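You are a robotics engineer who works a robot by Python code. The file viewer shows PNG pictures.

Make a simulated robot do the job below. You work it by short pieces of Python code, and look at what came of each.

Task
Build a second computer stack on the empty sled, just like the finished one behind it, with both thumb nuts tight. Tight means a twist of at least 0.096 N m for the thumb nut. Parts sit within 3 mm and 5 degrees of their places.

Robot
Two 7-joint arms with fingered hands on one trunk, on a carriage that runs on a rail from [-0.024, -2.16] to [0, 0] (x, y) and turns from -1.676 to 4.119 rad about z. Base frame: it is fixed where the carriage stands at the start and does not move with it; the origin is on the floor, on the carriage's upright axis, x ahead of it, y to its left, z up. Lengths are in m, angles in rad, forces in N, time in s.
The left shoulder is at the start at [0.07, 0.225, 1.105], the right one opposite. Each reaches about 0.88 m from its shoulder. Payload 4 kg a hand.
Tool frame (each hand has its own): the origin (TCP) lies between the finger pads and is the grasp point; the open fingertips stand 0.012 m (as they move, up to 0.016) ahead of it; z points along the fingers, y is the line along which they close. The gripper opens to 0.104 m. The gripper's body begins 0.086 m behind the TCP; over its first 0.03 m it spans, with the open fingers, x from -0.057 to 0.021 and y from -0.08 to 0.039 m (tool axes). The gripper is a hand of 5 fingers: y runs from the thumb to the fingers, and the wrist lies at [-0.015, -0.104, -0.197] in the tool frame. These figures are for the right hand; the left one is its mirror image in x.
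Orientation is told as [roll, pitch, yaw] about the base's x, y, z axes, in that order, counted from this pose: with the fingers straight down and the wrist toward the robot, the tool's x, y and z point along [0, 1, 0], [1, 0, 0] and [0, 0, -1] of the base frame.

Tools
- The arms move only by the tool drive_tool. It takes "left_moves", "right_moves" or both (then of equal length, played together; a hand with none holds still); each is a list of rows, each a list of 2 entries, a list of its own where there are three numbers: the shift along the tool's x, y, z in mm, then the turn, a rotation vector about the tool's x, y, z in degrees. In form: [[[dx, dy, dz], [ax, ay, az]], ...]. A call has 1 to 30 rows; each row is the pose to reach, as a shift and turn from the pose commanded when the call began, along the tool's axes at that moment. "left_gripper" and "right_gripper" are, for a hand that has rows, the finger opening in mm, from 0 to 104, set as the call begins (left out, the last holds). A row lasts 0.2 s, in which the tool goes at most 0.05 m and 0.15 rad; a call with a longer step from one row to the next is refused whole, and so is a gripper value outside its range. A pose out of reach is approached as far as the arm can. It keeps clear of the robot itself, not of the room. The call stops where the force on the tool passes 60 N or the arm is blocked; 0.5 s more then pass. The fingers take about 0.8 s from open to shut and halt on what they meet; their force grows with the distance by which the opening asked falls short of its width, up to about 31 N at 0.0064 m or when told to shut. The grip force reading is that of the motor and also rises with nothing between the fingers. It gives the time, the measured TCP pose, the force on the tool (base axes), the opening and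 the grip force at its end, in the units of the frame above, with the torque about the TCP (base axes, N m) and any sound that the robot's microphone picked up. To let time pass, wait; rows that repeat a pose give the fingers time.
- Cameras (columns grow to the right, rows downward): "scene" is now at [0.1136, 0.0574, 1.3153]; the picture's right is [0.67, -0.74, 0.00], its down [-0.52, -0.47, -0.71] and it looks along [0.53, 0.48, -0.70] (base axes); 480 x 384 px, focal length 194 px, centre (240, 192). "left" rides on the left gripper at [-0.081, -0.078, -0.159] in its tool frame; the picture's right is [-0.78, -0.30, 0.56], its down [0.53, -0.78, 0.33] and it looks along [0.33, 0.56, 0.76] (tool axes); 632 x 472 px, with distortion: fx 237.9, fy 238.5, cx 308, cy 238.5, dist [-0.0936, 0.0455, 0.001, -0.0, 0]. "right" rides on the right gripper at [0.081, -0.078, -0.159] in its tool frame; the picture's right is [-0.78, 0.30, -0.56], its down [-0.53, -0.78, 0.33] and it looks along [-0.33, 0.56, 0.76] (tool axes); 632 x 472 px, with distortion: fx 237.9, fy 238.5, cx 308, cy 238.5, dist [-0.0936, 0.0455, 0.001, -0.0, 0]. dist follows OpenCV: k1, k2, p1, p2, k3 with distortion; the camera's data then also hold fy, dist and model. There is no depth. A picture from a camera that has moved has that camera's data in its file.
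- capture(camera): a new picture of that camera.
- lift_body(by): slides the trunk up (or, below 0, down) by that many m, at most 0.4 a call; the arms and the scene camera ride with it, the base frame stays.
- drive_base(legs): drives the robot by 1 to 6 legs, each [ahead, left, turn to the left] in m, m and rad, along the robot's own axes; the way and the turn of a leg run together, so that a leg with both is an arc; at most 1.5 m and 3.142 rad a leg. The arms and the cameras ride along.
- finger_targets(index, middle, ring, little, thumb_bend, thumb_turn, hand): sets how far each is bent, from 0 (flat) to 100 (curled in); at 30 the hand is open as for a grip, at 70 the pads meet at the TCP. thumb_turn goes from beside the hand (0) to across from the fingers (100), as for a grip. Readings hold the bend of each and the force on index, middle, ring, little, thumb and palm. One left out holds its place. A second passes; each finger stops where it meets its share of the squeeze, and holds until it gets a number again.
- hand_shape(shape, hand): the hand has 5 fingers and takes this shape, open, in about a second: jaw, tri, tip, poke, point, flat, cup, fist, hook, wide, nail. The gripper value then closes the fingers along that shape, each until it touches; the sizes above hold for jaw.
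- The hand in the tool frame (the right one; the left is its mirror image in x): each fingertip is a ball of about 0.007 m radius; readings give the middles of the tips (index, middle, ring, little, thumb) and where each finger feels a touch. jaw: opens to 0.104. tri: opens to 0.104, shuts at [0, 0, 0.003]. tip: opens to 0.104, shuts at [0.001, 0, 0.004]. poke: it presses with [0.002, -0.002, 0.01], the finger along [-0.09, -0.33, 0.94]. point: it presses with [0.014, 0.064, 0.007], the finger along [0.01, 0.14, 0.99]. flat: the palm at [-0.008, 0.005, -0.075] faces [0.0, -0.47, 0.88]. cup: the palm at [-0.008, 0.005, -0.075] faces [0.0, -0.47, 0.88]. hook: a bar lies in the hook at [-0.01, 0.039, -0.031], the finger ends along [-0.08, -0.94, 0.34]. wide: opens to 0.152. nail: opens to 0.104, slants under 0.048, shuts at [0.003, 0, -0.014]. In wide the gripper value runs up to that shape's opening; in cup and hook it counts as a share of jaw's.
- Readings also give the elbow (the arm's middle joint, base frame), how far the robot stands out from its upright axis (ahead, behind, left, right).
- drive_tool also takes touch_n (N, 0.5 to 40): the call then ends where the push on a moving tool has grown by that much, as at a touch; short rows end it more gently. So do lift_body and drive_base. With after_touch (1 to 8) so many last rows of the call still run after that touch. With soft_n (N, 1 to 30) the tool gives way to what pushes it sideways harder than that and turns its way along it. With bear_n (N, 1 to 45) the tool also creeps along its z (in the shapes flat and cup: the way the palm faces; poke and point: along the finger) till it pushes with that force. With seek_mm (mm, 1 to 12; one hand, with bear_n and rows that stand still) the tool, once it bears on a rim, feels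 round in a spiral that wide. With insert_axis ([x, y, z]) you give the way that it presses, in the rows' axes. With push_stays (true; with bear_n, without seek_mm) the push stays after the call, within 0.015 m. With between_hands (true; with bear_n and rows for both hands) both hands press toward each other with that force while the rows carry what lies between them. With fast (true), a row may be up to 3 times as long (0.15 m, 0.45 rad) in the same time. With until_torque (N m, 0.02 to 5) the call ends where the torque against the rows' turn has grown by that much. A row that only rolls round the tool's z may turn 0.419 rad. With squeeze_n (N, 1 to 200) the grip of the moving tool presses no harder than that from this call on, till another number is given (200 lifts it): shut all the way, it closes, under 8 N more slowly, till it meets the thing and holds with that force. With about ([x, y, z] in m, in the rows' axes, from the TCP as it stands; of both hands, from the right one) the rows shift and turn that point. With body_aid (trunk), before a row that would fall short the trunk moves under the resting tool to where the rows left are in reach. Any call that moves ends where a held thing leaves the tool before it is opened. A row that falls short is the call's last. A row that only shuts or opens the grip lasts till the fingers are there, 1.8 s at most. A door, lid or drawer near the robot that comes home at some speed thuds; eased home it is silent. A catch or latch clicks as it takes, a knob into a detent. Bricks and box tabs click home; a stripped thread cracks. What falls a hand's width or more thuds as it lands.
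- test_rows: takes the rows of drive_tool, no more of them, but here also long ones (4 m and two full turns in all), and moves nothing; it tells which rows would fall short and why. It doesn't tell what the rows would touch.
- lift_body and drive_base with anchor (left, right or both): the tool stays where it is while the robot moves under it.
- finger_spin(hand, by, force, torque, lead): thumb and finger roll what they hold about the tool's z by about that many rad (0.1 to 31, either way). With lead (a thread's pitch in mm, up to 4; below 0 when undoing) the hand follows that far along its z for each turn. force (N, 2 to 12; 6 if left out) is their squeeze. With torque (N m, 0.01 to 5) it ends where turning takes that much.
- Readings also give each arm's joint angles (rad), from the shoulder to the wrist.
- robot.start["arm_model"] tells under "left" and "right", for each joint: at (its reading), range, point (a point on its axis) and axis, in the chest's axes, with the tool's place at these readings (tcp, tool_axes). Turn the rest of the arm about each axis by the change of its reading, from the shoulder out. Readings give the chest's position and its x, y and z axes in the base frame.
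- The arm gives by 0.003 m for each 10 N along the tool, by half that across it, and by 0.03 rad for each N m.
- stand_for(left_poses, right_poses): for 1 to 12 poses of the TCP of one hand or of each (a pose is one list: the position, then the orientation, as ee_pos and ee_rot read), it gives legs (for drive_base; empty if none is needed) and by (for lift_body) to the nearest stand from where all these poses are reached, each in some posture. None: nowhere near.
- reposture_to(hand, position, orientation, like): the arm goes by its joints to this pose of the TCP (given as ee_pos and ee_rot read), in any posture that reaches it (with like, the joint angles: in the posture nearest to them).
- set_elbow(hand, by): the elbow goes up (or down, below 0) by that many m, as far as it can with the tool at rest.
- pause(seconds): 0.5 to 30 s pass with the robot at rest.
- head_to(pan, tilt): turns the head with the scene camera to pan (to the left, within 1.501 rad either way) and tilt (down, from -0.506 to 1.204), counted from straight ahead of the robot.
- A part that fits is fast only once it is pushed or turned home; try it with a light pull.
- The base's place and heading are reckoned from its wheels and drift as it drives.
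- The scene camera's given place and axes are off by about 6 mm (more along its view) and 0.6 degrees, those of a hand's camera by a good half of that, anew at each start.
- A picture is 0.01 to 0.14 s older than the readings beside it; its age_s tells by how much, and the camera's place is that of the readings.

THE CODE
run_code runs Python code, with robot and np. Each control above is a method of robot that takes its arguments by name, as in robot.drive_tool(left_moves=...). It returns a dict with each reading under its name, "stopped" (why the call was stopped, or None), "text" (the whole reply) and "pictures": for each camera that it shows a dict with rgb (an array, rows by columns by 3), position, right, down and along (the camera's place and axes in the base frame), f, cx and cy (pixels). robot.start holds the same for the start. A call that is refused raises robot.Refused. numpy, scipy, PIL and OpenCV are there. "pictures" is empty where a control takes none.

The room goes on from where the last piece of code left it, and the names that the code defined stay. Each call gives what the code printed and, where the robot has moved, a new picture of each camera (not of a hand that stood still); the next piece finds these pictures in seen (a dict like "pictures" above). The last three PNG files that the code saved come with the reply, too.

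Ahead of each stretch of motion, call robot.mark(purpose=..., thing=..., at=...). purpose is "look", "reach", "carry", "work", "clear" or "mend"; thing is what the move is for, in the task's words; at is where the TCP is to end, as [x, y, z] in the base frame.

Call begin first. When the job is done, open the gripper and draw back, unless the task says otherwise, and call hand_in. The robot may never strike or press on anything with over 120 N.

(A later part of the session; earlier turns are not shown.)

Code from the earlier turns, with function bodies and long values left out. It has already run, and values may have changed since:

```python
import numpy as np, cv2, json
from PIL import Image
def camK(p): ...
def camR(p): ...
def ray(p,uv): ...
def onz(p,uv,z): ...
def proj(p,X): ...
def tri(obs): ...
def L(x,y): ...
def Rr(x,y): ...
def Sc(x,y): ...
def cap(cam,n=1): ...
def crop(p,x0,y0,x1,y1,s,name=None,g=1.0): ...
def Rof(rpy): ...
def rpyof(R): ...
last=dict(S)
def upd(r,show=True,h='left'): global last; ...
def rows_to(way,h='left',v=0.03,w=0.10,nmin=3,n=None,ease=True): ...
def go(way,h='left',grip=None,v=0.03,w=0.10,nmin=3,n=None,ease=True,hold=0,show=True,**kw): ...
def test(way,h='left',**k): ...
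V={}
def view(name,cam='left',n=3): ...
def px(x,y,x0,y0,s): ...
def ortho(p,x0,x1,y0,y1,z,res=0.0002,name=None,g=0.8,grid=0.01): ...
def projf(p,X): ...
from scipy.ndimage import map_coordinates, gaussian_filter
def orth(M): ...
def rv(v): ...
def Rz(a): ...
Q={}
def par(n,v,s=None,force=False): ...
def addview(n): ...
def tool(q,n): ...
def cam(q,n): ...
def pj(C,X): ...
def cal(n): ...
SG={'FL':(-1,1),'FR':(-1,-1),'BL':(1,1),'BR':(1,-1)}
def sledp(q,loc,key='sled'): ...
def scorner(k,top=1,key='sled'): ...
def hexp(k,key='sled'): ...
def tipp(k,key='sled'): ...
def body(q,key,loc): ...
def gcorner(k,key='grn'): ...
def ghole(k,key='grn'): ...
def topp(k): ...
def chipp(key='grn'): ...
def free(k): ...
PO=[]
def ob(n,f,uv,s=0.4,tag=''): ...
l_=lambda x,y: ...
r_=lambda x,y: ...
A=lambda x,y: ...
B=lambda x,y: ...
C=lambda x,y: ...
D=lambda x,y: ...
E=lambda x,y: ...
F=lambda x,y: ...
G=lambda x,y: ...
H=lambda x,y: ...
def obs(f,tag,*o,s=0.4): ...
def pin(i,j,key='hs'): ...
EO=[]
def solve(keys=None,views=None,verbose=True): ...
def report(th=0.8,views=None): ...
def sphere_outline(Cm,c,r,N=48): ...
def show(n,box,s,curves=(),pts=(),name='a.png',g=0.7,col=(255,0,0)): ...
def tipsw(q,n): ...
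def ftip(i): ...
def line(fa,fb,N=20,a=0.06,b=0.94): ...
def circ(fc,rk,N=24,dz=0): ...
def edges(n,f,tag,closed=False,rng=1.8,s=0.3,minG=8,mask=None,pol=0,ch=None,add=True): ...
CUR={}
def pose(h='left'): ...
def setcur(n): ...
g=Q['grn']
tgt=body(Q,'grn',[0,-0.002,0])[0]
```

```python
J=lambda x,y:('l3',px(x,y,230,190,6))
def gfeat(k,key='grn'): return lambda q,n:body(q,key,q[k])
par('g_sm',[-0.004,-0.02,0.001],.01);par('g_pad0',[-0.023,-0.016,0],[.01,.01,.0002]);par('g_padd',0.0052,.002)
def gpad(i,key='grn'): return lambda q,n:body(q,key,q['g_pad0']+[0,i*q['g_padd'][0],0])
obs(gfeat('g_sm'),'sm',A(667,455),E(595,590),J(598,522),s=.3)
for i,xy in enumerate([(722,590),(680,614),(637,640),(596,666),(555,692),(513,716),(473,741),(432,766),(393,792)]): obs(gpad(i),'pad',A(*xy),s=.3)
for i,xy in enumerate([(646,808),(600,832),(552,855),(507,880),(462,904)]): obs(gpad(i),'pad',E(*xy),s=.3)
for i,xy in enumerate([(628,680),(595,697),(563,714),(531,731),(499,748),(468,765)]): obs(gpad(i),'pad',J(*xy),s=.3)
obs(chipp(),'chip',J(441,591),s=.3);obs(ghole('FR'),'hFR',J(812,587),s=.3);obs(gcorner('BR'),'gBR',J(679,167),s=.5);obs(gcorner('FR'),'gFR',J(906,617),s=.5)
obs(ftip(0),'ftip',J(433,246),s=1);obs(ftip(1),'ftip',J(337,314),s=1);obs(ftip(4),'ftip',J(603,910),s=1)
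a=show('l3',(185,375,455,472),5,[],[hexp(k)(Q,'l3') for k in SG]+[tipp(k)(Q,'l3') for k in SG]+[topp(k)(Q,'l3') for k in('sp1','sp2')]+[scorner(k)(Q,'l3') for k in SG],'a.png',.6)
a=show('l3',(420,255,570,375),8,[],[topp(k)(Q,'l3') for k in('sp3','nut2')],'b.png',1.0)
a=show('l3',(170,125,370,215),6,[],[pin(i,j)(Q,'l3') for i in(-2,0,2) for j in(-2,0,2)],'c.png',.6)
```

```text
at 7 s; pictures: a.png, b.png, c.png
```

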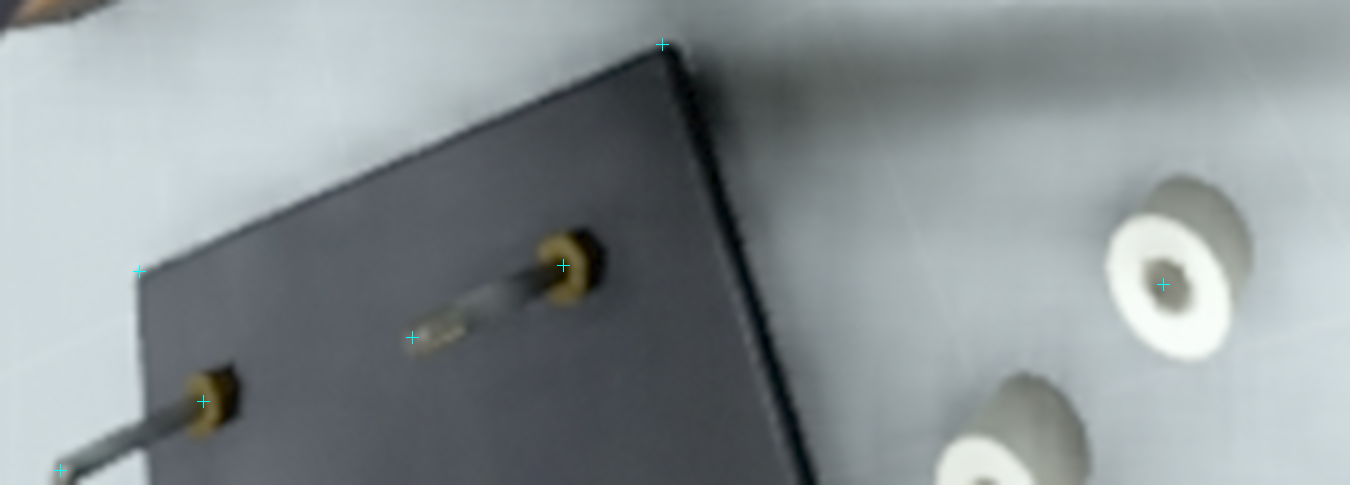

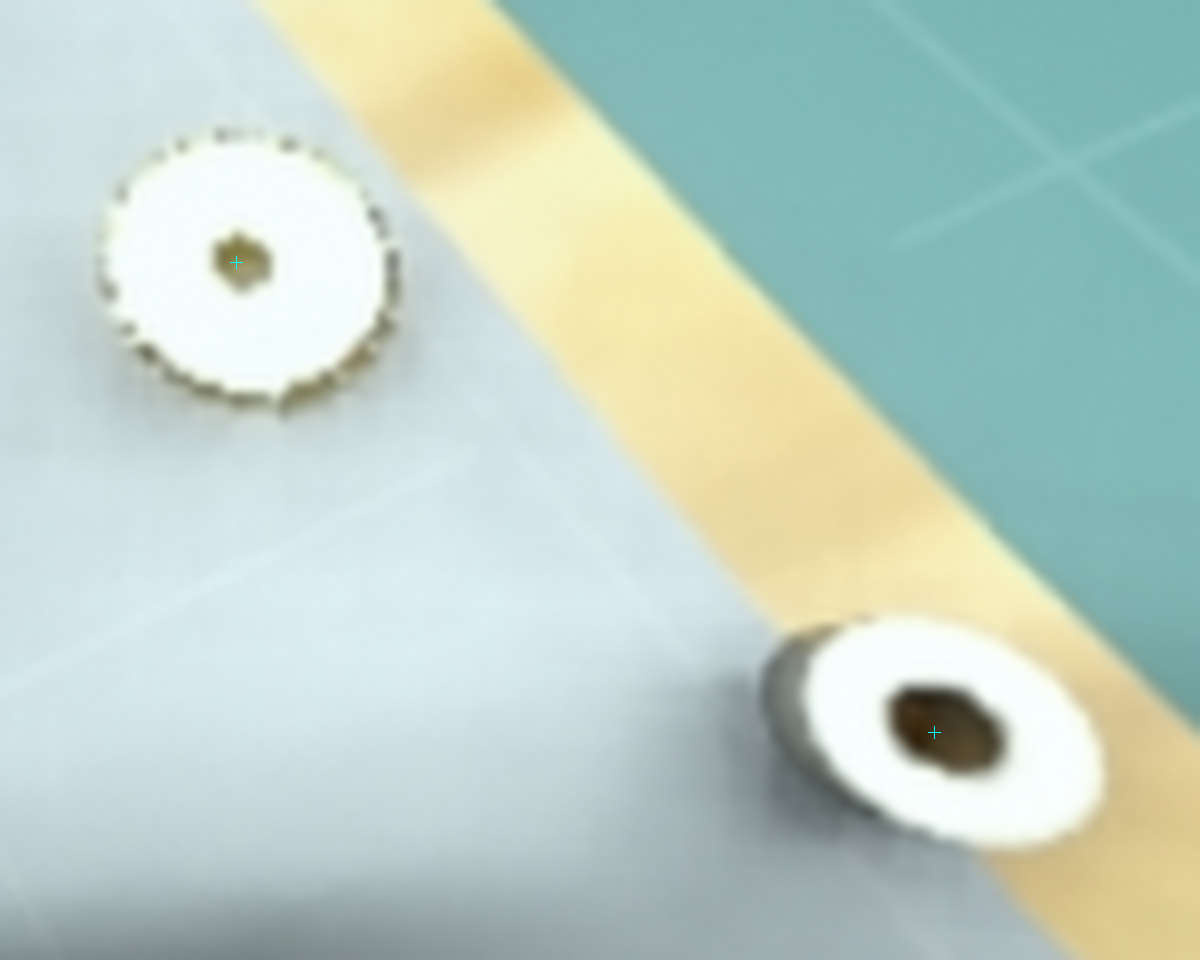

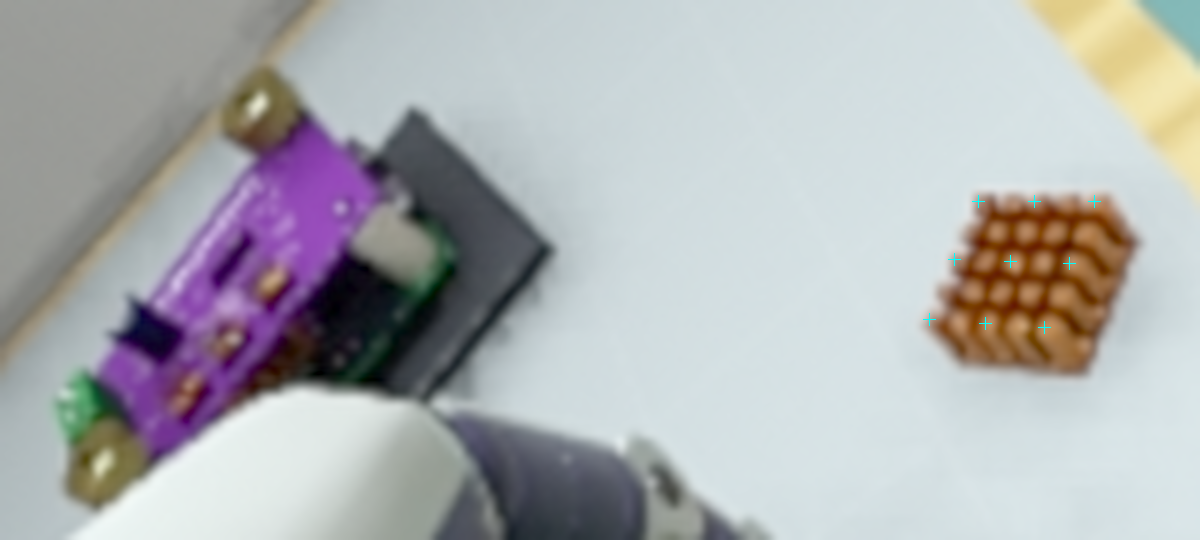

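```python
K_=lambda x,y:('l3',px(x,y,185,375,5));M_=lambda x,y:('l3',px(x,y,420,255,8));N_=lambda x,y:('l3',px(x,y,170,125,6))
obs(hexp('BR'),'xBR',K_(563,267));obs(hexp('BL'),'xBL',K_(205,403));obs(tipp('BR'),'tBR',K_(415,339),s=.7);obs(tipp('BL'),'tBL',K_(63,473),s=.7)
obs(topp('sp2'),'sp2',K_(1167,285));obs(topp('sp3'),'sp3',M_(947,729));obs(topp('nut2'),'nut2',M_(242,263))
for (i,j),xy in {(0,0):(1013,262),(1,0):(1026,232),(0,1):(984,262),(0,-1):(1043,263),(-1,0):(1001,293),(-1,-1):(1030,293),(1,1):(996,231),(1,-1):(1056,233)}.items(): obs(pin(i,j),'pin',N_(*xy))
obs(scorner('FR',0,'fsled'),'fFR',N_(553,253),s=.8)
solve(verbose=False)
par('spr',0.006,.003);par('spri',0.0022,.002)
def sled_edges(n,sides=(('FL','FR'),('FR','BR'),('BR','BL'),('BL','FL')),mask=None,key='sled'):
    Cm=cam(Q,n);c=sledp(Q,[0,0,0],key)[0]
    for a,b in sides:
        mid=(scorner(a,1,key)(Q,n)+scorner(b,1,key)(Q,n))[0]/2;nrm=mid-c;nrm[2]=0
        top=0 if nrm@(Cm[0]-mid)>0 else 1
        print(n,a,b,top,edges(n,line(scorner(a,top,key),scorner(b,top,key)),'s'+a+b,minG=20,mask=mask,s=.4))
sled_edges('l0');sled_edges('l1',mask=lambda uv:(uv[:,0]>348)|(uv[:,1]<296)|(uv[:,1]>370));sled_edges('l2',(('FR','BR'),('BR','BL'),('BL','FL')));sled_edges('l3',(('FR','BR'),('BR','BL'),('BL','FL')))
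for n,k in(('l1','sp1'),('l1','sp2'),('l1','sp3'),('l2','sp2'),('l2','sp3'),('l3','sp2'),('l3','sp3')):
    print(n,k,edges(n,circ(topp(k),'spr'),k+'o',True),edges(n,circ(topp(k),'spri',12),k+'i',True))
for n in('l1','l2','l3'):
    print(n,'hole',edges(n,circ(ghole('FR'),'rh',12),'hFR',True))
    print(edges(n,line(gcorner('BR'),gcorner('BL'),8,.02,.2),'gB'))
print(edges('l1',line(gcorner('FL'),gcorner('BL')),'gL',ch=[-.5,1,-.5],minG=4))
solve();report()
t,R=tool(Q,'l3');print(t,rpyof(R),tipsw(Q,'l3'))
```

```text
l0 FL FR 0 (20, (np.float64(0.59), np.float64(0.13)))
l0 FR BR 1 (20, (np.float64(0.6), np.float64(0.14)))
l0 BR BL 1 (20, (np.float64(0.29), np.float64(0.09)))
l0 BL FL 1 (20, (np.float64(0.65), np.float64(0.07)))
l1 FL FR 0 (20, (np.float64(0.94), np.float64(0.19)))
l1 FR BR 0 (20, (np.float64(0.96), np.float64(0.14)))
l1 BR BL 1 (20, (np.float64(0.47), np.float64(0.16)))
l1 BL FL 1 (2, (np.float64(0.7), np.float64(0.0)))
l2 FR BR 0 (11, (np.float64(-0.31), np.float64(0.11)))
l2 BR BL 1 (20, (np.float64(0.54), np.float64(0.09)))
l2 BL FL 1 (4, (np.float64(1.23), np.float64(0.19)))
l3 FR BR 0 (6, (np.float64(-0.32), np.float64(0.07)))
l3 BR BL 1 (20, (np.float64(0.46), np.float64(0.09)))
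l3 BL FL 1 (4, (np.float64(1.4), np.float64(0.12)))
l1 sp1 (24, (np.float64(0.31), np.float64(0.25))) (12, (np.float64(-0.11), np.float64(0.13)))
l1 sp2 (24, (np.float64(0.3), np.float64(0.44))) (12, (np.float64(-0.12), np.float64(0.19)))
l1 sp3 (24, (np.float64(0.28), np.float64(0.54))) (12, (np.float64(-0.05), np.float64(0.28)))
l2 sp2 (24, (np.float64(-0.02), np.float64(0.2))) (12, (np.float64(0.57), np.float64(0.32)))
l2 sp3 (24, (np.float64(-0.2), np.float64(0.22))) (12, (np.float64(0.48), np.float64(0.22)))
l3 sp2 (24, (np.float64(0.0), np.float64(0.2))) (12, (np.float64(0.33), np.float64(0.17)))
l3 sp3 (24, (np.float64(0.0), np.float64(0.21))) (12, (np.float64(0.39), np.float64(0.21)))
l1 hole (12, (np.float64(0.11), np.float64(0.56)))
(8, (np.float64(-0.16), np.float64(0.1)))
l2 hole (12, (np.float64(0.38), np.float64(0.19)))
(8, (np.float64(0.1), np.float64(0.07)))
l3 hole (12, (np.float64(0.52), np.float64(0.22)))
(8, (np.float64(0.04), np.float64(0.09)))
(20, (np.float64(-0.04), np.float64(0.34)))
m_left [ 0.1  0.6  7.1  0.4 -2.6 -6. ] +- [0.6 0.6 0.9 2.1 1.7 2.3]
m_right [ 2.8 -2.8 -2.2 -0.1 -5.7  0.5] +- [1.5 1.6 1.7 3.  3.1 3.2]
v_l0 [-0.   0.1 -0.3 -0.1  0.2  0.1] +- [0.5 0.5 0.5 1.3 1.3 1.1]
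v_r0 [-0.1  0.1  0.1  0.2  0.1  0.1] +- [0.6 0.6 0.6 1.5 1.5 1.5]
v_l1 [-0.1  0.2 -0.1  0.5 -0.8 -0.1] +- [0.4 0.4 0.4 1.1 1.2 0.9]
v_l2 [-0.  -0.5  0.3 -0.1  0.9  0.8] +- [0.4 0.4 0.4 1.1 1.2 0.9]
zt [800.7] +- [1.1]
sled [483.4 461.1 -29.1] +- [0.6 0.7 2.7]
sdim [48.1 64.   3.6] +- [0.1 0.2 0.3]
pat [26. 40.] +- [0.1 0.1]
hexh [5.9] +- [0.3]
studh [31.4 37.4] +- [0.4 0.4]
grn [596.2 363.5 820.    1.4   2.6 -63.4] +- [0.7 0.6 1.1 2.4 2.7 3.4]
gdim [34.  48.1] +- [0.2 0.1]
rh [2.3] +- [0.]
sph [16.3] +- [0.3]
nuth [9.3] +- [0.5]
sp1 [473.5 367.4] +- [0.6 0.6]
sp2 [485.7 337.9] +- [0.6 0.6]
sp3 [499.8 265.4] +- [0.7 0.6]
sp4 [463.6 620.8] +- [0.9 1.2]
nut1 [450.1 317.6] +- [0.6 0.7]
nut2 [542.2 280.1] +- [0.7 0.6]
chip [-3.   5.8  1.4] +- [0.4 0.3 0.6]
fsled [825.3 447.1 222.9] +- [ 1.8  1.3 18.5]
hs [ 684.3  293.4    0.  -885.5] +- [ 1.7  0.7  0.1 12.3]
hsd [5.7 9. ] +- [0.1 1.7]
v_l3 [ 0.3  0.1  0.  -0.2 -0.8 -0.3] +- [0.4 0.4 0.4 1.1 1.2 0.9]
g_sm [ -5.6 -18.5   0.4] +- [0.3 0.2 0.5]
g_pad0 [-25.4 -14.8   0.2] +- [0.1 0.1 0.2]
g_padd [5.] +- [0.]
spr [6.] +- [0.]
spri [2.3] +- [0.]
rms 0.6542797093583291
l1 sp3 [-0.26 -0.95]
l1 sFR [0.94 0.76]
l0 sBR [ 0.25 -0.79]
l0 sFL [-0.82  1.2 ]
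l1 sFL [-1.11  1.28]
l1 sBL [-0.81 -0.4 ]
l2 sBL [-0.83  0.06]
l0 gFL [-0.93  0.11]
r0 gFL [-0.67 -0.47]
r0 gBL [ 0.54 -0.67]
r0 gFR [-0.45 -0.68]
l0 fFL [-0.73  0.46]
l1 fFL [-1.01  1.08]
l2 ftip [-0.28  1.1 ]
l2 ftip [-1.28 -0.59]
l0 ftip [ 0.11 -0.79]
l3 ftip [1.91 0.46]
l3 ftip [-0.02  1.66]
[0.5944 0.3623 0.8247] [-0.0013  0.0005 -0.0637] [[0.6405 0.3499 0.8212]
 [0.6414 0.3681 0.8203]
 [0.5889 0.3883 0.88  ]
 [0.5888 0.3998 0.8852]
 [0.5465 0.3646 0.8221]]
at 7 s; pictures: none, as the robot has not moved
```

```python
setcur('l3')
tgt=body(Q,'grn',[0,-0.0015,0])[0];tgt[2]=0.8232
go([(tgt,None)],grip=74,n=2)
r=upd(robot.drive_tool(left_moves=[[[0,0,0],[0,0,0]]]*3,left_gripper=58,squeeze_n=18))
print(r['text'])
l4=view('l4');addview('l4')
show('l4',(230,190,420,380),6,[line(gcorner(a),gcorner(b))(Q,'l4') for a,b in(('FL','FR'),('FR','BR'),('BR','BL'),('BL','FL'))],[tipsw(Q,'l4')]+[ghole(k)(Q,'l4') for k in SG]);
```

```text
t 8.2 stopped None
   ee_pos [0.5968, 0.3612, 0.8234];   ee_rot [-0.001, 0.001, -0.065];   contact_force [-0.1, -0.7, -0.1];   torque [-0.02, 0.0, 0.04];   finger_gap 0.0735;   grip_force 0.2;   finger forces [0.1, 0.1, 0.0, 0.0, 0.0, 0.0];   elbow [0.2089, 0.4556, 0.8957];
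   extra {"left joints allow a turn about the tool's z of": [2.967, -1.222]}
t 10.0 stopped None
   ee_pos [0.5968, 0.3613, 0.8234];   ee_rot [0.001, 0.0, -0.062];   contact_force [0.3, 0.4, 0.0];   torque [-0.01, 0.05, 0.0];   finger_gap 0.0457;   grip_force 0.2;   finger forces [0.3, 0.0, 0.1, 0.0, 0.1, 0.0];   elbow [0.2089, 0.4556, 0.8957];
   extra {'left_mean force': [0.1, 0.09, 0.01], 'right_mean force': [0.0, 0.14, -0.08], "left joints allow a turn about the tool's z of": [2.967, -1.222]}
time_s: 10.0
left_ee_pos: [0.5968, 0.3613, 0.8234]
left_ee_rot: [0.001, 0.0, -0.062]
left_contact_force: [0.3, 0.4, 0.0]
left_mean force: [0.1, 0.09, 0.01]
left_torque: [-0.01, 0.05, 0.0]
left_finger_gap: 0.0457
left_grip_force: 0.2
left_shape: tri
left_bend: [54.0, 53.0, 99.0, 100.0, 51.0, 100.0]
left_finger forces: [0.3, 0.0, 0.1, 0.0, 0.1, 0.0]
left_fingertips: [[-0.0096, 0.0289, 0.0029], [0.0085, 0.0289, 0.0027], [0.024, -0.0061, -0.0611], [0.0366, -0.007, -0.067], [-0.0005, -0.0309, 0.0034]]
left_joint angles: [0.496, 0.754, -0.218, 1.724, 0.731, -1.382, 0.211]
left_elbow: [0.2089, 0.4556, 0.8957]
right_ee_pos: [0.3074, 0.0612, 1.0195]
right_ee_rot: [0.002, 0.001, -0.002]
right_contact_force: [0.1, -0.2, 0.2]
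right_mean force: [0.0, 0.14, -0.08]
right_torque: [0.0, -0.01, -0.03]
right_finger_gap: 0.1034
right_grip_force: 0.1
right_shape: jaw
right_bend: [30.0, 30.0, 30.0, 30.0, 30.0, 97.0]
right_finger forces: [0.0, 0.0, 0.0, 0.0, 0.1, 0.0]
right_fingertips: [[0.0062, 0.0572, 0.0026], [-0.0111, 0.0588, 0.0037], [-0.028, 0.059, -0.0001], [-0.0422, 0.0566, -0.0191], [-0.0001, -0.0594, 0.0028]]
right_joint angles: [2.22, 0.063, -1.539, 2.25, 1.592, -1.592, 2.189]
right_elbow: [0.3411, -0.2271, 1.3112]
left joints allow a turn about the tool's z of: [2.967, -1.222]
trunk travel left (down, up): [-0.6, 0.34]
robot x, y, heading: [-0.0007, -0.0003, 0.002]
stands out: [0.662, 0.228, 0.53, 2.382]
chest position: [-0.0001, 0.0001, 1.1073]
chest axes: [[1.0, 0.0, 0.0], [0.0, 1.0, -0.0001], [0.0, 0.0001, 1.0]]
head pan, tilt: [0.737, 0.78]
at 10 s; pictures: scene, left, a.png
```

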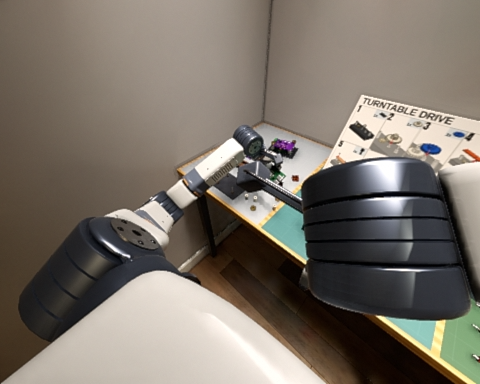

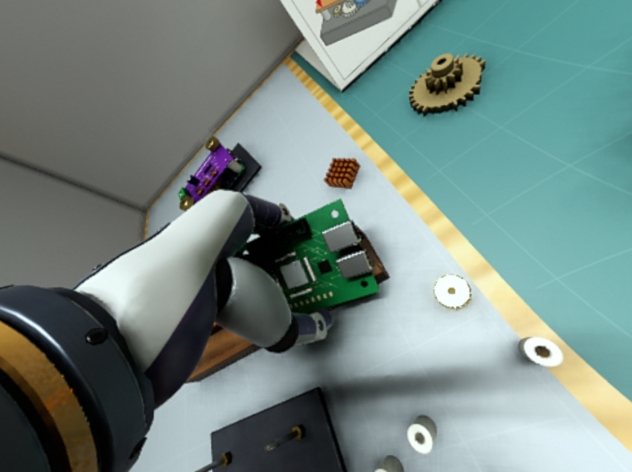

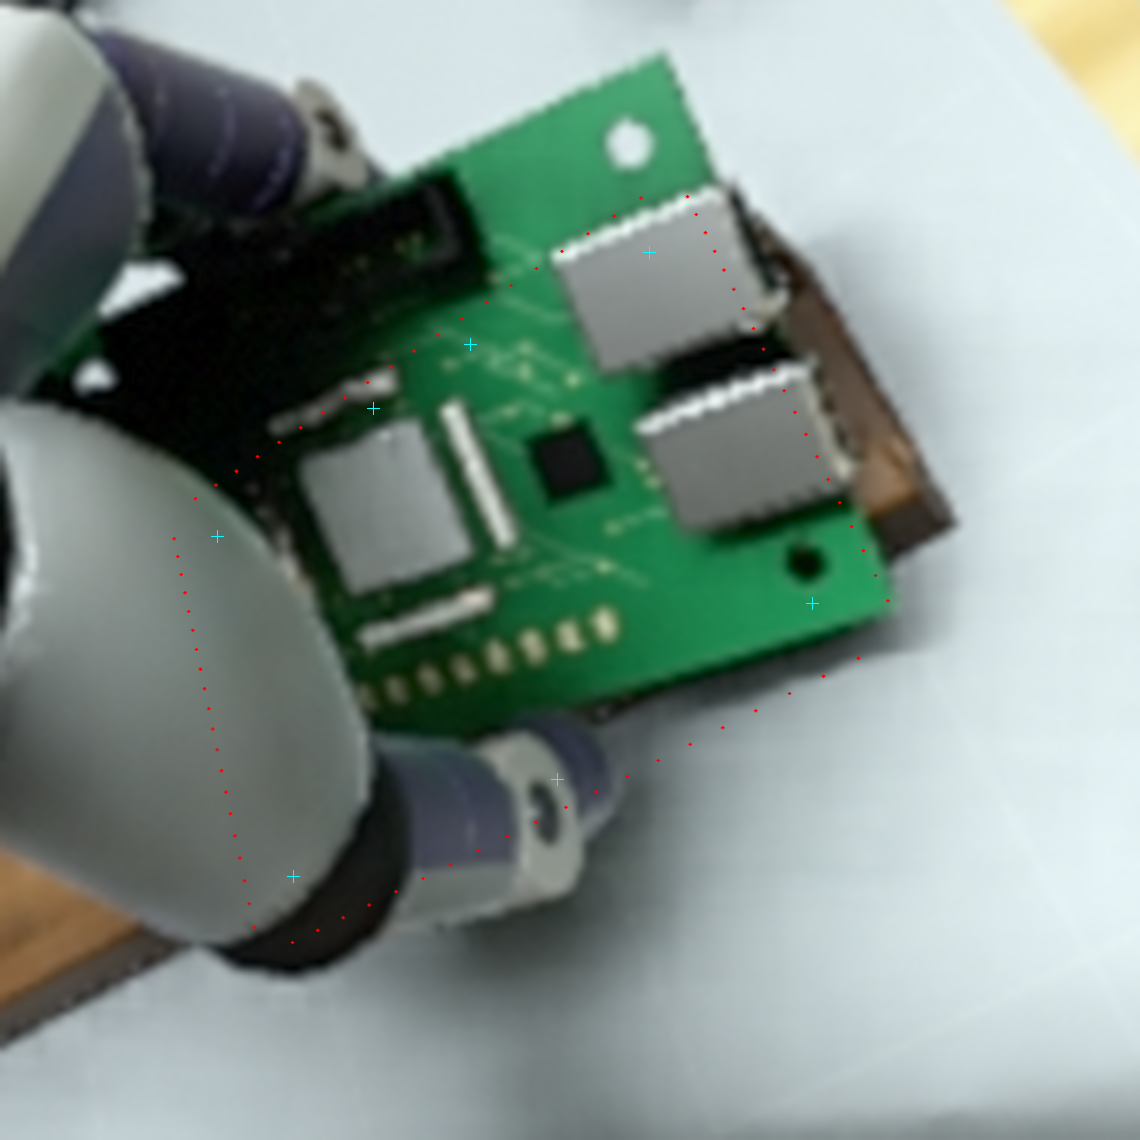

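```python
J4=lambda x,y:('l4',px(x,y,230,190,6))
par('g4',Q['grn'],[.03,.03,.03,1,1,1],force=True)
obs(gfeat('g_sm','g4'),'sm',J4(568,461),s=.3);obs(chipp('g4'),'chip',J4(386,506),s=.3)
obs(ghole('FR','g4'),'hFR',J4(806,564),s=.3);obs(ghole('BR','g4'),'hBR',J4(630,144),s=.3);obs(ghole('BL','g4'),'hBL',J4(93,376),s=.6)
obs(gcorner('BR','g4'),'gBR',J4(665,48),s=.5);obs(gcorner('FR','g4'),'gFR',J4(897,609),s=.5)
for i,xy in enumerate([(605,625),(570,636),(534,647),(498,657),(464,668),(431,679),(398,690)]): obs(gpad(i,'g4'),'pad',J4(*xy),s=.3)
solve(['g4'],['l4']);report(.5,['l4'])
t,R=tool(Q,'l4');print(t)
T=tipsw(Q,'l4');print(T)
s=Q['g4'];Rb=Rz(s[5])@rv([s[3],s[4],0]);print('tips in board frame',((T-s[:3])@Rb*1000).round(1))
for k in SG: print(k,gcorner(k,'g4')(Q,'l4'))
show('l4',(230,190,420,380),6,[line(gcorner(a,'g4'),gcorner(b,'g4'))(Q,'l4') for a,b in(('FL','FR'),('FR','BR'),('BR','BL'),('BL','FL'))],[tipsw(Q,'l4')],g=.45);
rr=view('r4','right');crop(rr,0,0,230,170,5,'b.png',.7)
ss=cap('scene',3);crop(ss,220,120,320,210,10,'c.png',.7);
```

```text
g4 [ 602.   356.1  837.4   79.1 -550.9 -256.3] +- [ 0.2  0.2  0.5  8.3 13.8  4.2]
rms 0.5570052645895719
l4 hBL [0.59 1.04]
[0.5965 0.3618 0.8231]
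[[0.6248 0.3504 0.8201]
 [0.6259 0.3685 0.8203]
 [0.592  0.3861 0.8842]
 [0.5919 0.3988 0.8901]
 [0.5656 0.3632 0.8197]]
tips in board frame [[ 11.   -1.5 -27. ]
 [  7.7  16.3 -26.3]
 [  9.2  30.3  46.7]
 [  9.2  43.   52.6]
 [-40.7  -2.8   4.5]]
FL [[0.5853 0.4108 0.8233]]
FR [[0.563  0.3174 0.816 ]]
BL [[0.641  0.3947 0.8588]]
BR [[0.6186 0.3014 0.8516]]
at 10 s; pictures: a.png, b.png, c.png
```

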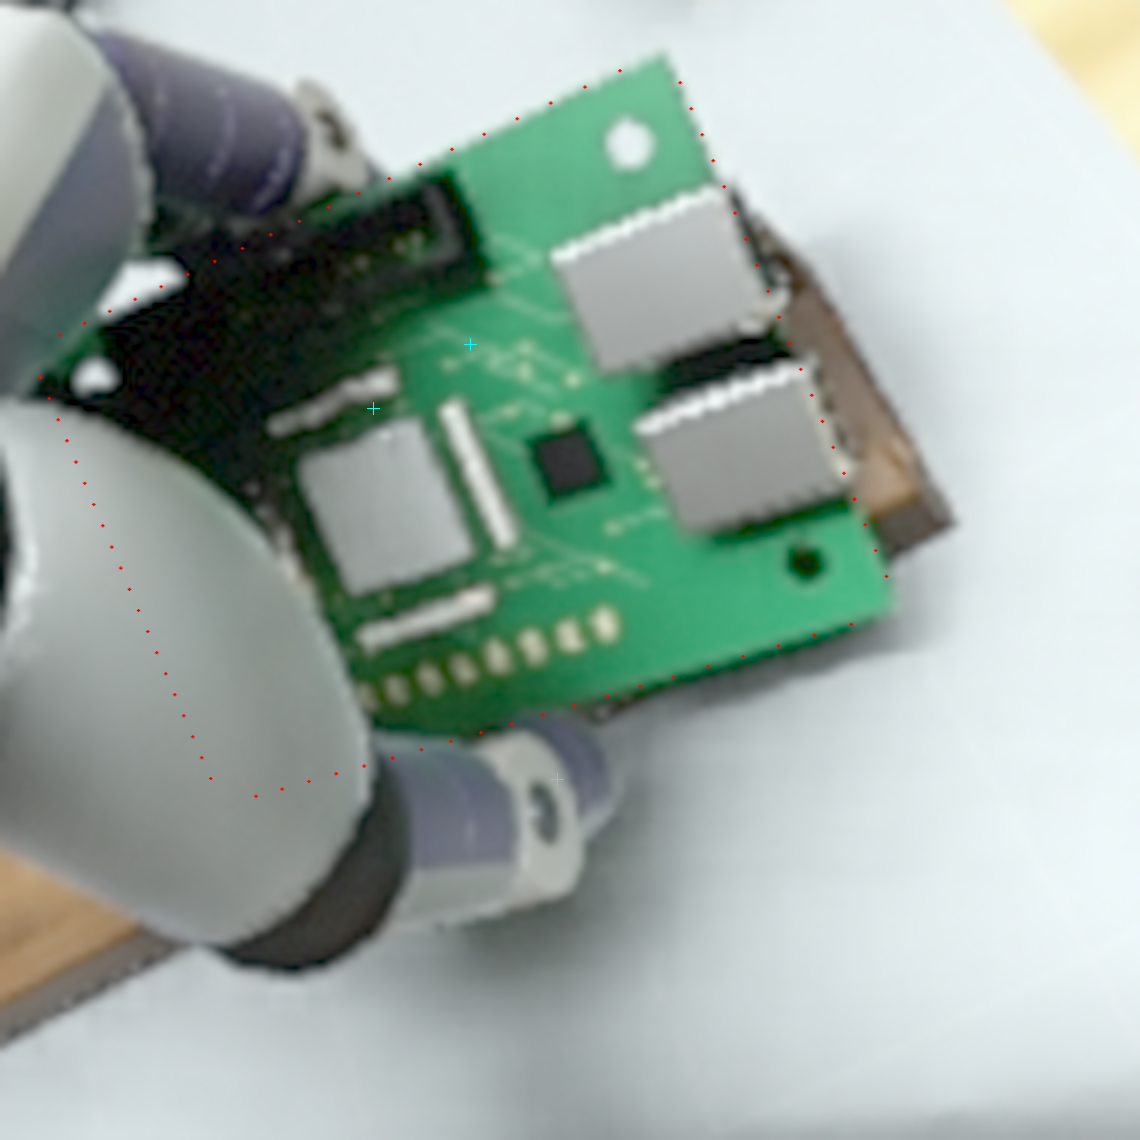

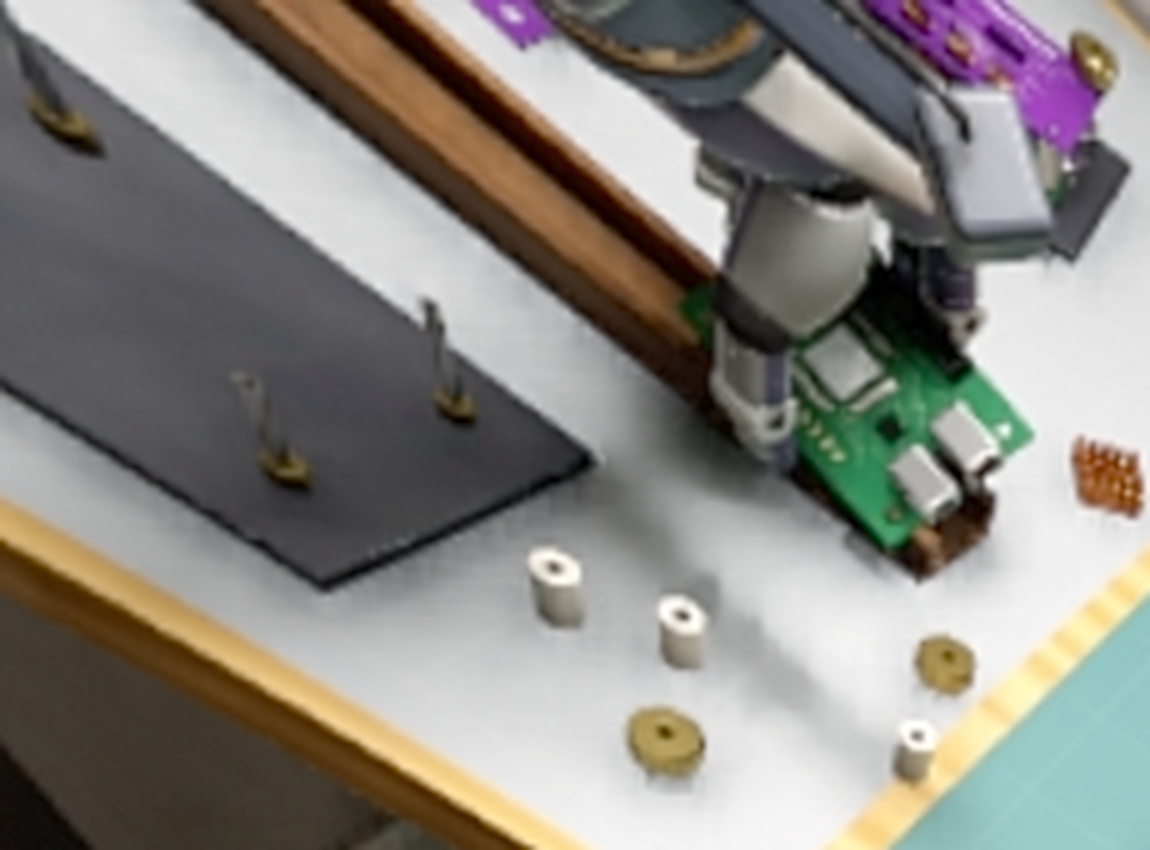

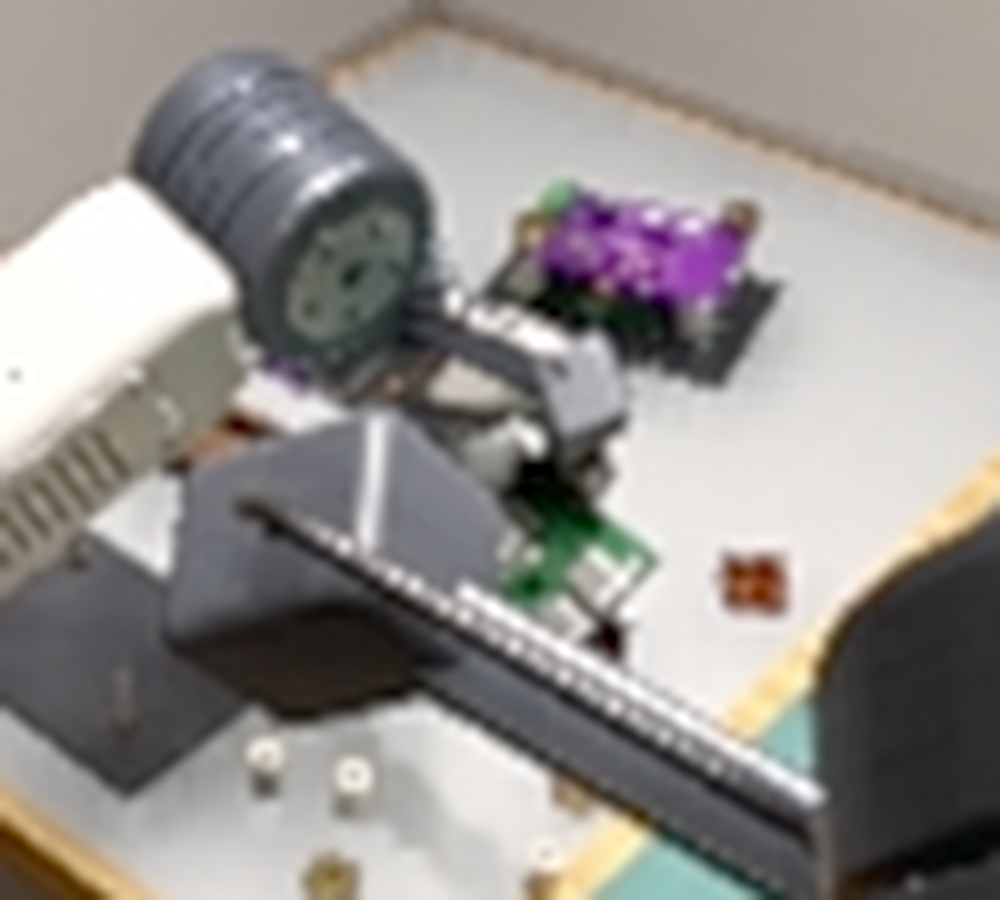

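```python
def toolray(n,uv):
    p=cal(n);o,v=ray(p,uv);t,R=tool(Q,n);return R.T@(o-t),R.T@v
def onx(n,uv,x):
    o,v=toolray(n,uv);return ((o+v*(x-o[0])/v[0])*1000).round(1)
for x in(-0.016,-0.018):
  print('x',x)
  print('l2 PIP',onx('l2',px(258,128,255,195,10),x),'DIP',onx('l2',px(428,215,255,195,10),x),V['l2']['st']['left_fingertips'][0])
  print('l3 PIP',onx('l3',px(305,95,230,190,6),x),'DIP',onx('l3',px(408,168,230,190,6),x),V['l3']['st']['left_fingertips'][0])
  print('l4 PIP',onx('l4',px(332,128,230,190,6),x),V['l4']['st']['left_fingertips'][0])
for x in(-0.009,-0.011):
  print('thumb IP',onx('l2',px(328,218,295,320,10),x),onx('l3',px(577,900,230,190,6),x),onx('l4',px(543,812,230,190,6),x))
print([V[n]['st']['left_fingertips'][4] for n in('l2','l3','l4')])
crop(V['r4'],130,30,215,120,12,'a.png',.6);crop(V['l3'],240,190,330,260,12,'b.png',.5);
```

```text
x -0.016
l2 PIP [-16.   48.2 -34. ] DIP [-16.   52.4 -10.1] [-0.0088, 0.0519, 0.0041]
l3 PIP [-16.   50.9 -32.9] DIP [-16.   50.3 -10.7] [-0.0094, 0.0468, 0.0035]
l4 PIP [-16.   47.5 -28.7] [-0.0096, 0.0289, 0.0029]
x -0.018
l2 PIP [-18.   44.3 -37.6] DIP [-18.   48.4 -14.4] [-0.0088, 0.0519, 0.0041]
l3 PIP [-18.   47.  -36.6] DIP [-18.   46.4 -15. ] [-0.0094, 0.0468, 0.0035]
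l4 PIP [-18.   43.6 -32.5] [-0.0096, 0.0289, 0.0029]
thumb IP [ -9.  -50.1 -16.1] [ -9.  -49.  -17.4] [ -9.  -39.8 -18.4]
thumb IP [-11.  -50.8 -19.9] [-11.  -49.8 -21.1] [-11.  -40.9 -22.2]
[[0.0, -0.052, 0.0027], [-0.0007, -0.048, 0.0026], [-0.0005, -0.0309, 0.0034]]
at 10 s; pictures: a.png, b.png
```

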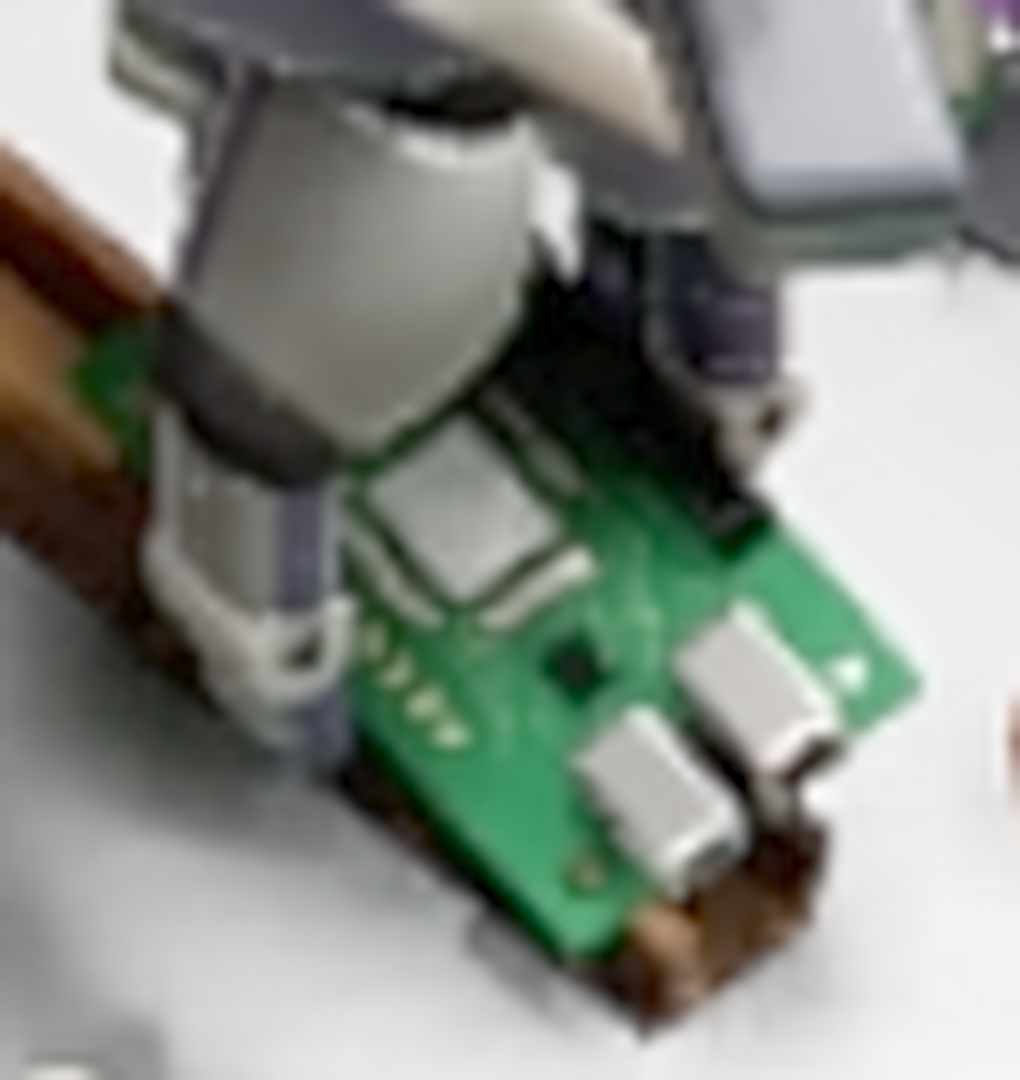

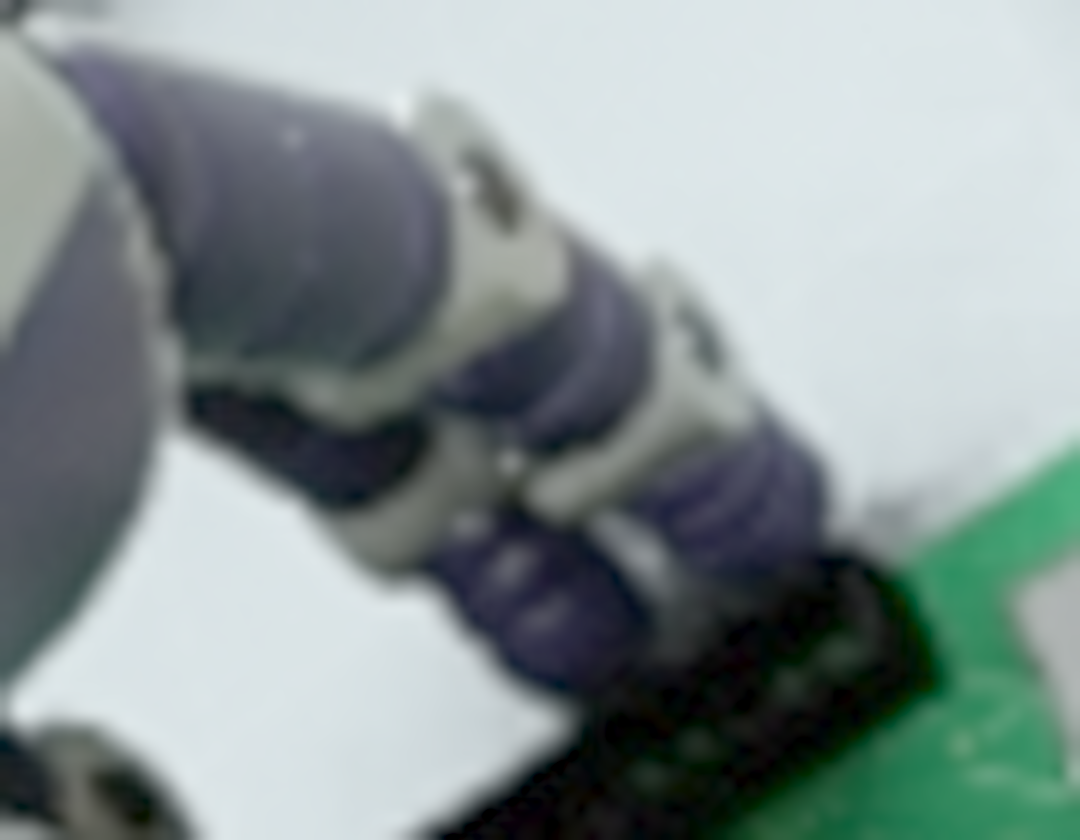

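```python
robot.mark(purpose="mend",thing="green computer board (let it down on its rail)",at=[0.601,0.361,0.8234])
r=upd(robot.drive_tool(left_moves=[[[0,2,0],[0,0,0]]],left_gripper=66))
r=upd(robot.drive_tool(left_moves=[[[0,1.5,0],[0,0,0]],[[0,3,0],[0,0,0]]],left_gripper=92))
l5=view('l5');addview('l5')
show('l5',(230,190,420,380),6,[line(gcorner(a),gcorner(b))(Q,'l5') for a,b in(('FL','FR'),('FR','BR'),('BR','BL'),('BL','FL'))],[tipsw(Q,'l5')]);
```

```text
t 10.7 stopped None
   ee_pos [0.5989, 0.3614, 0.8238];   ee_rot [-0.002, 0.0, -0.064];   contact_force [0.5, -0.2, -0.4];   torque [-0.01, 0.02, 0.03];   finger_gap 0.063;   grip_force 0.1;   finger forces [0.1, 0.0, 0.0, 0.0, 0.0, 0.0];   elbow [0.2093, 0.4551, 0.8964];
   extra {"left joints allow a turn about the tool's z of": [2.967, -1.222]}
t 11.5 stopped None
   ee_pos [0.6013, 0.3611, 0.8236];   ee_rot [-0.002, 0.0, -0.064];   contact_force [-0.6, -0.1, 0.6];   torque [0.01, 0.0, 0.0];   finger_gap 0.09;   grip_force 0.0;   finger forces [0.0, 0.1, 0.0, 0.0, 0.0, 0.1];   elbow [0.2107, 0.4512, 0.8943];
   extra {"left joints allow a turn about the tool's z of": [2.967, -3.491]}
at 11 s; pictures: scene, left, a.png
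```

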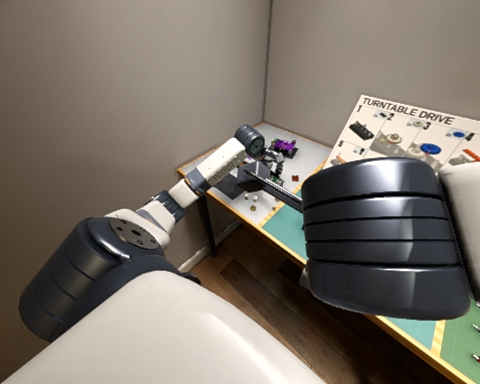

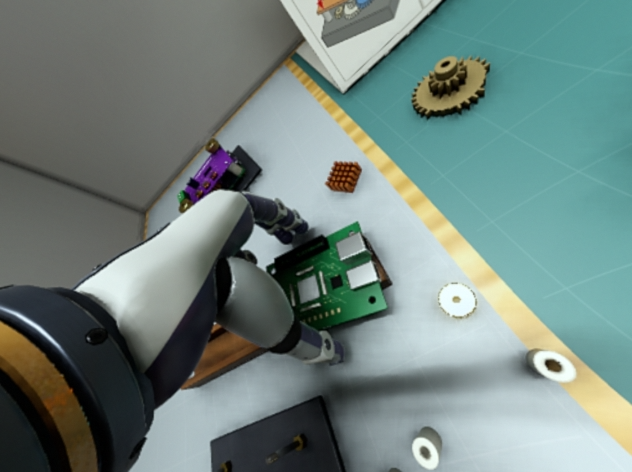

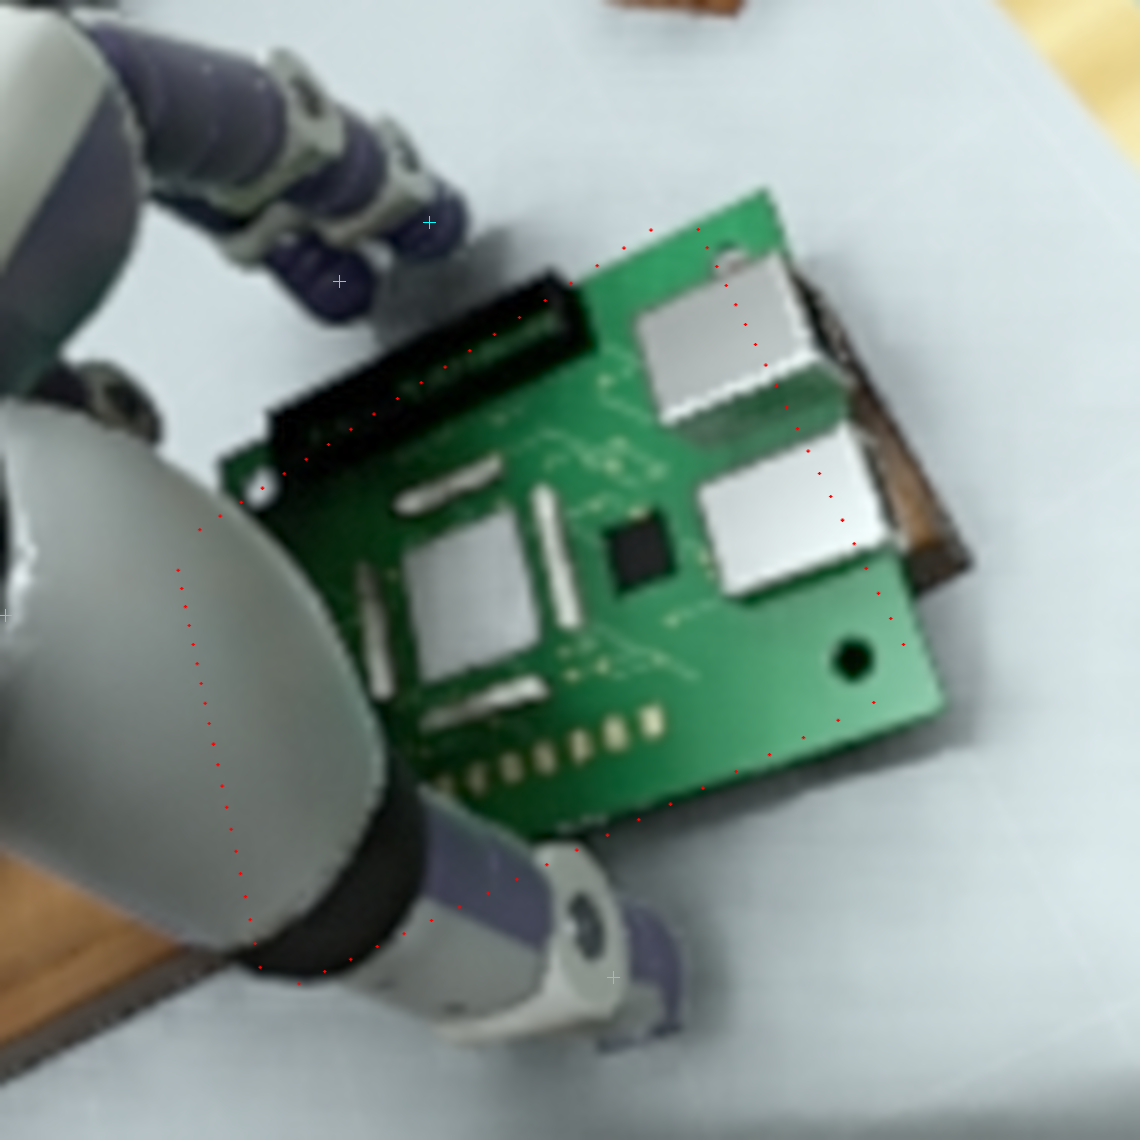

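```python
J5=lambda x,y:('l5',px(x,y,230,190,6))
par('g5',Q['grn'],[.03,.03,.03,.003,.003,1],force=True)
obs(gfeat('g_sm','g5'),'sm',J5(641,552),s=.3);obs(chipp('g5'),'chip',J5(471,594),s=.3)
obs(ghole('FR','g5'),'hFR',J5(853,659),s=.3);obs(ghole('BL','g5'),'hBL',J5(260,487),s=.5)
obs(gcorner('BR','g5'),'gBR',J5(768,185),s=.5);obs(gcorner('FR','g5'),'gFR',J5(945,708),s=.5);obs(gcorner('BL','g5'),'gBL',J5(216,461),s=.5)
for i,xy in enumerate([(652,721),(616,733),(581,745),(546,757),(512,768),(478,779)]): obs(gpad(i,'g5'),'pad',J5(*xy),s=.3)
print(edges('l5',circ(topp('sp2'),'spr'),'sp2o',True,rng=2.5),edges('l5',circ(topp('sp3'),'spr'),'sp3o',True,rng=2.5))
sled_edges('l5',(('FR','BR'),('BR','BL'),('BL','FL')))
# header: far top right corner, near bottom right corner
par('hd1',[0.032,-0.021,0.008],.01);par('hd2',[0.024,-0.021,0.0],[.01,.01,.0002]);par('hd3',[0.032,0.03,0.008],.01)
obs(gfeat('hd1'),'hd1',A(512,213),E(432,232),s=.5);obs(gfeat('hd1','g5'),'hd1',J5(551,265),s=.5);obs(gfeat('hd1','g4'),'hd1',J4(447,172),s=1)
obs(gfeat('hd2'),'hd2',A(567,300),E(497,325),J(533,342),s=.5);obs(gfeat('hd2','g5'),'hd2',J5(598,349),s=.5);obs(gfeat('hd2','g4'),'hd2',J4(490,285),s=.5)
obs(gfeat('hd3'),'hd3',A(157,462),J(226,446),s=.5);obs(gfeat('hd3','g5'),'hd3',J5(266,412),s=.5)
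solve(['g5','v_l5','hd1','hd2','hd3']);report(.6,['l5'])
t,R=tool(Q,'l5');print(t,rpyof(R),tipsw(Q,'l5'))
```

```text
(20, (np.float64(-0.1), np.float64(1.38))) (15, (np.float64(0.04), np.float64(1.3)))
l5 FR BR 0 (6, (np.float64(-0.03), np.float64(0.16)))
l5 BR BL 1 (20, (np.float64(-0.93), np.float64(0.13)))
l5 BL FL 1 (4, (np.float64(0.4), np.float64(0.16)))
g5 [ 599.   356.9  820.3    0.3    2.2 -207.1] +- [0.2 0.2 0.5 2.8 2.8 2.6]
v_l5 [ 0.7  0.1 -0.4 -0.4 -0.2 -0.3] +- [0.  0.1 0.2 0.9 1.4 0.5]
hd1 [ 31.6 -20.2   8.9] +- [0.5 0.3 0.7]
hd2 [ 22.4 -19.7   0.2] +- [0.3 0.2 0.2]
hd3 [32.2 30.1  7.9] +- [0.7 0.6 0.9]
rms 0.7550386381398739
l5 hd1 [0.53 0.28]
[0.6021 0.3609 0.8231] [-0.0023  0.0002 -0.0648] [[0.6532 0.3478 0.8197]
 [0.6561 0.366  0.8187]
 [0.5969 0.3865 0.8784]
 [0.5969 0.3973 0.8847]
 [0.5483 0.365  0.8202]]
at 11 s; pictures: none, as the robot has not moved
```

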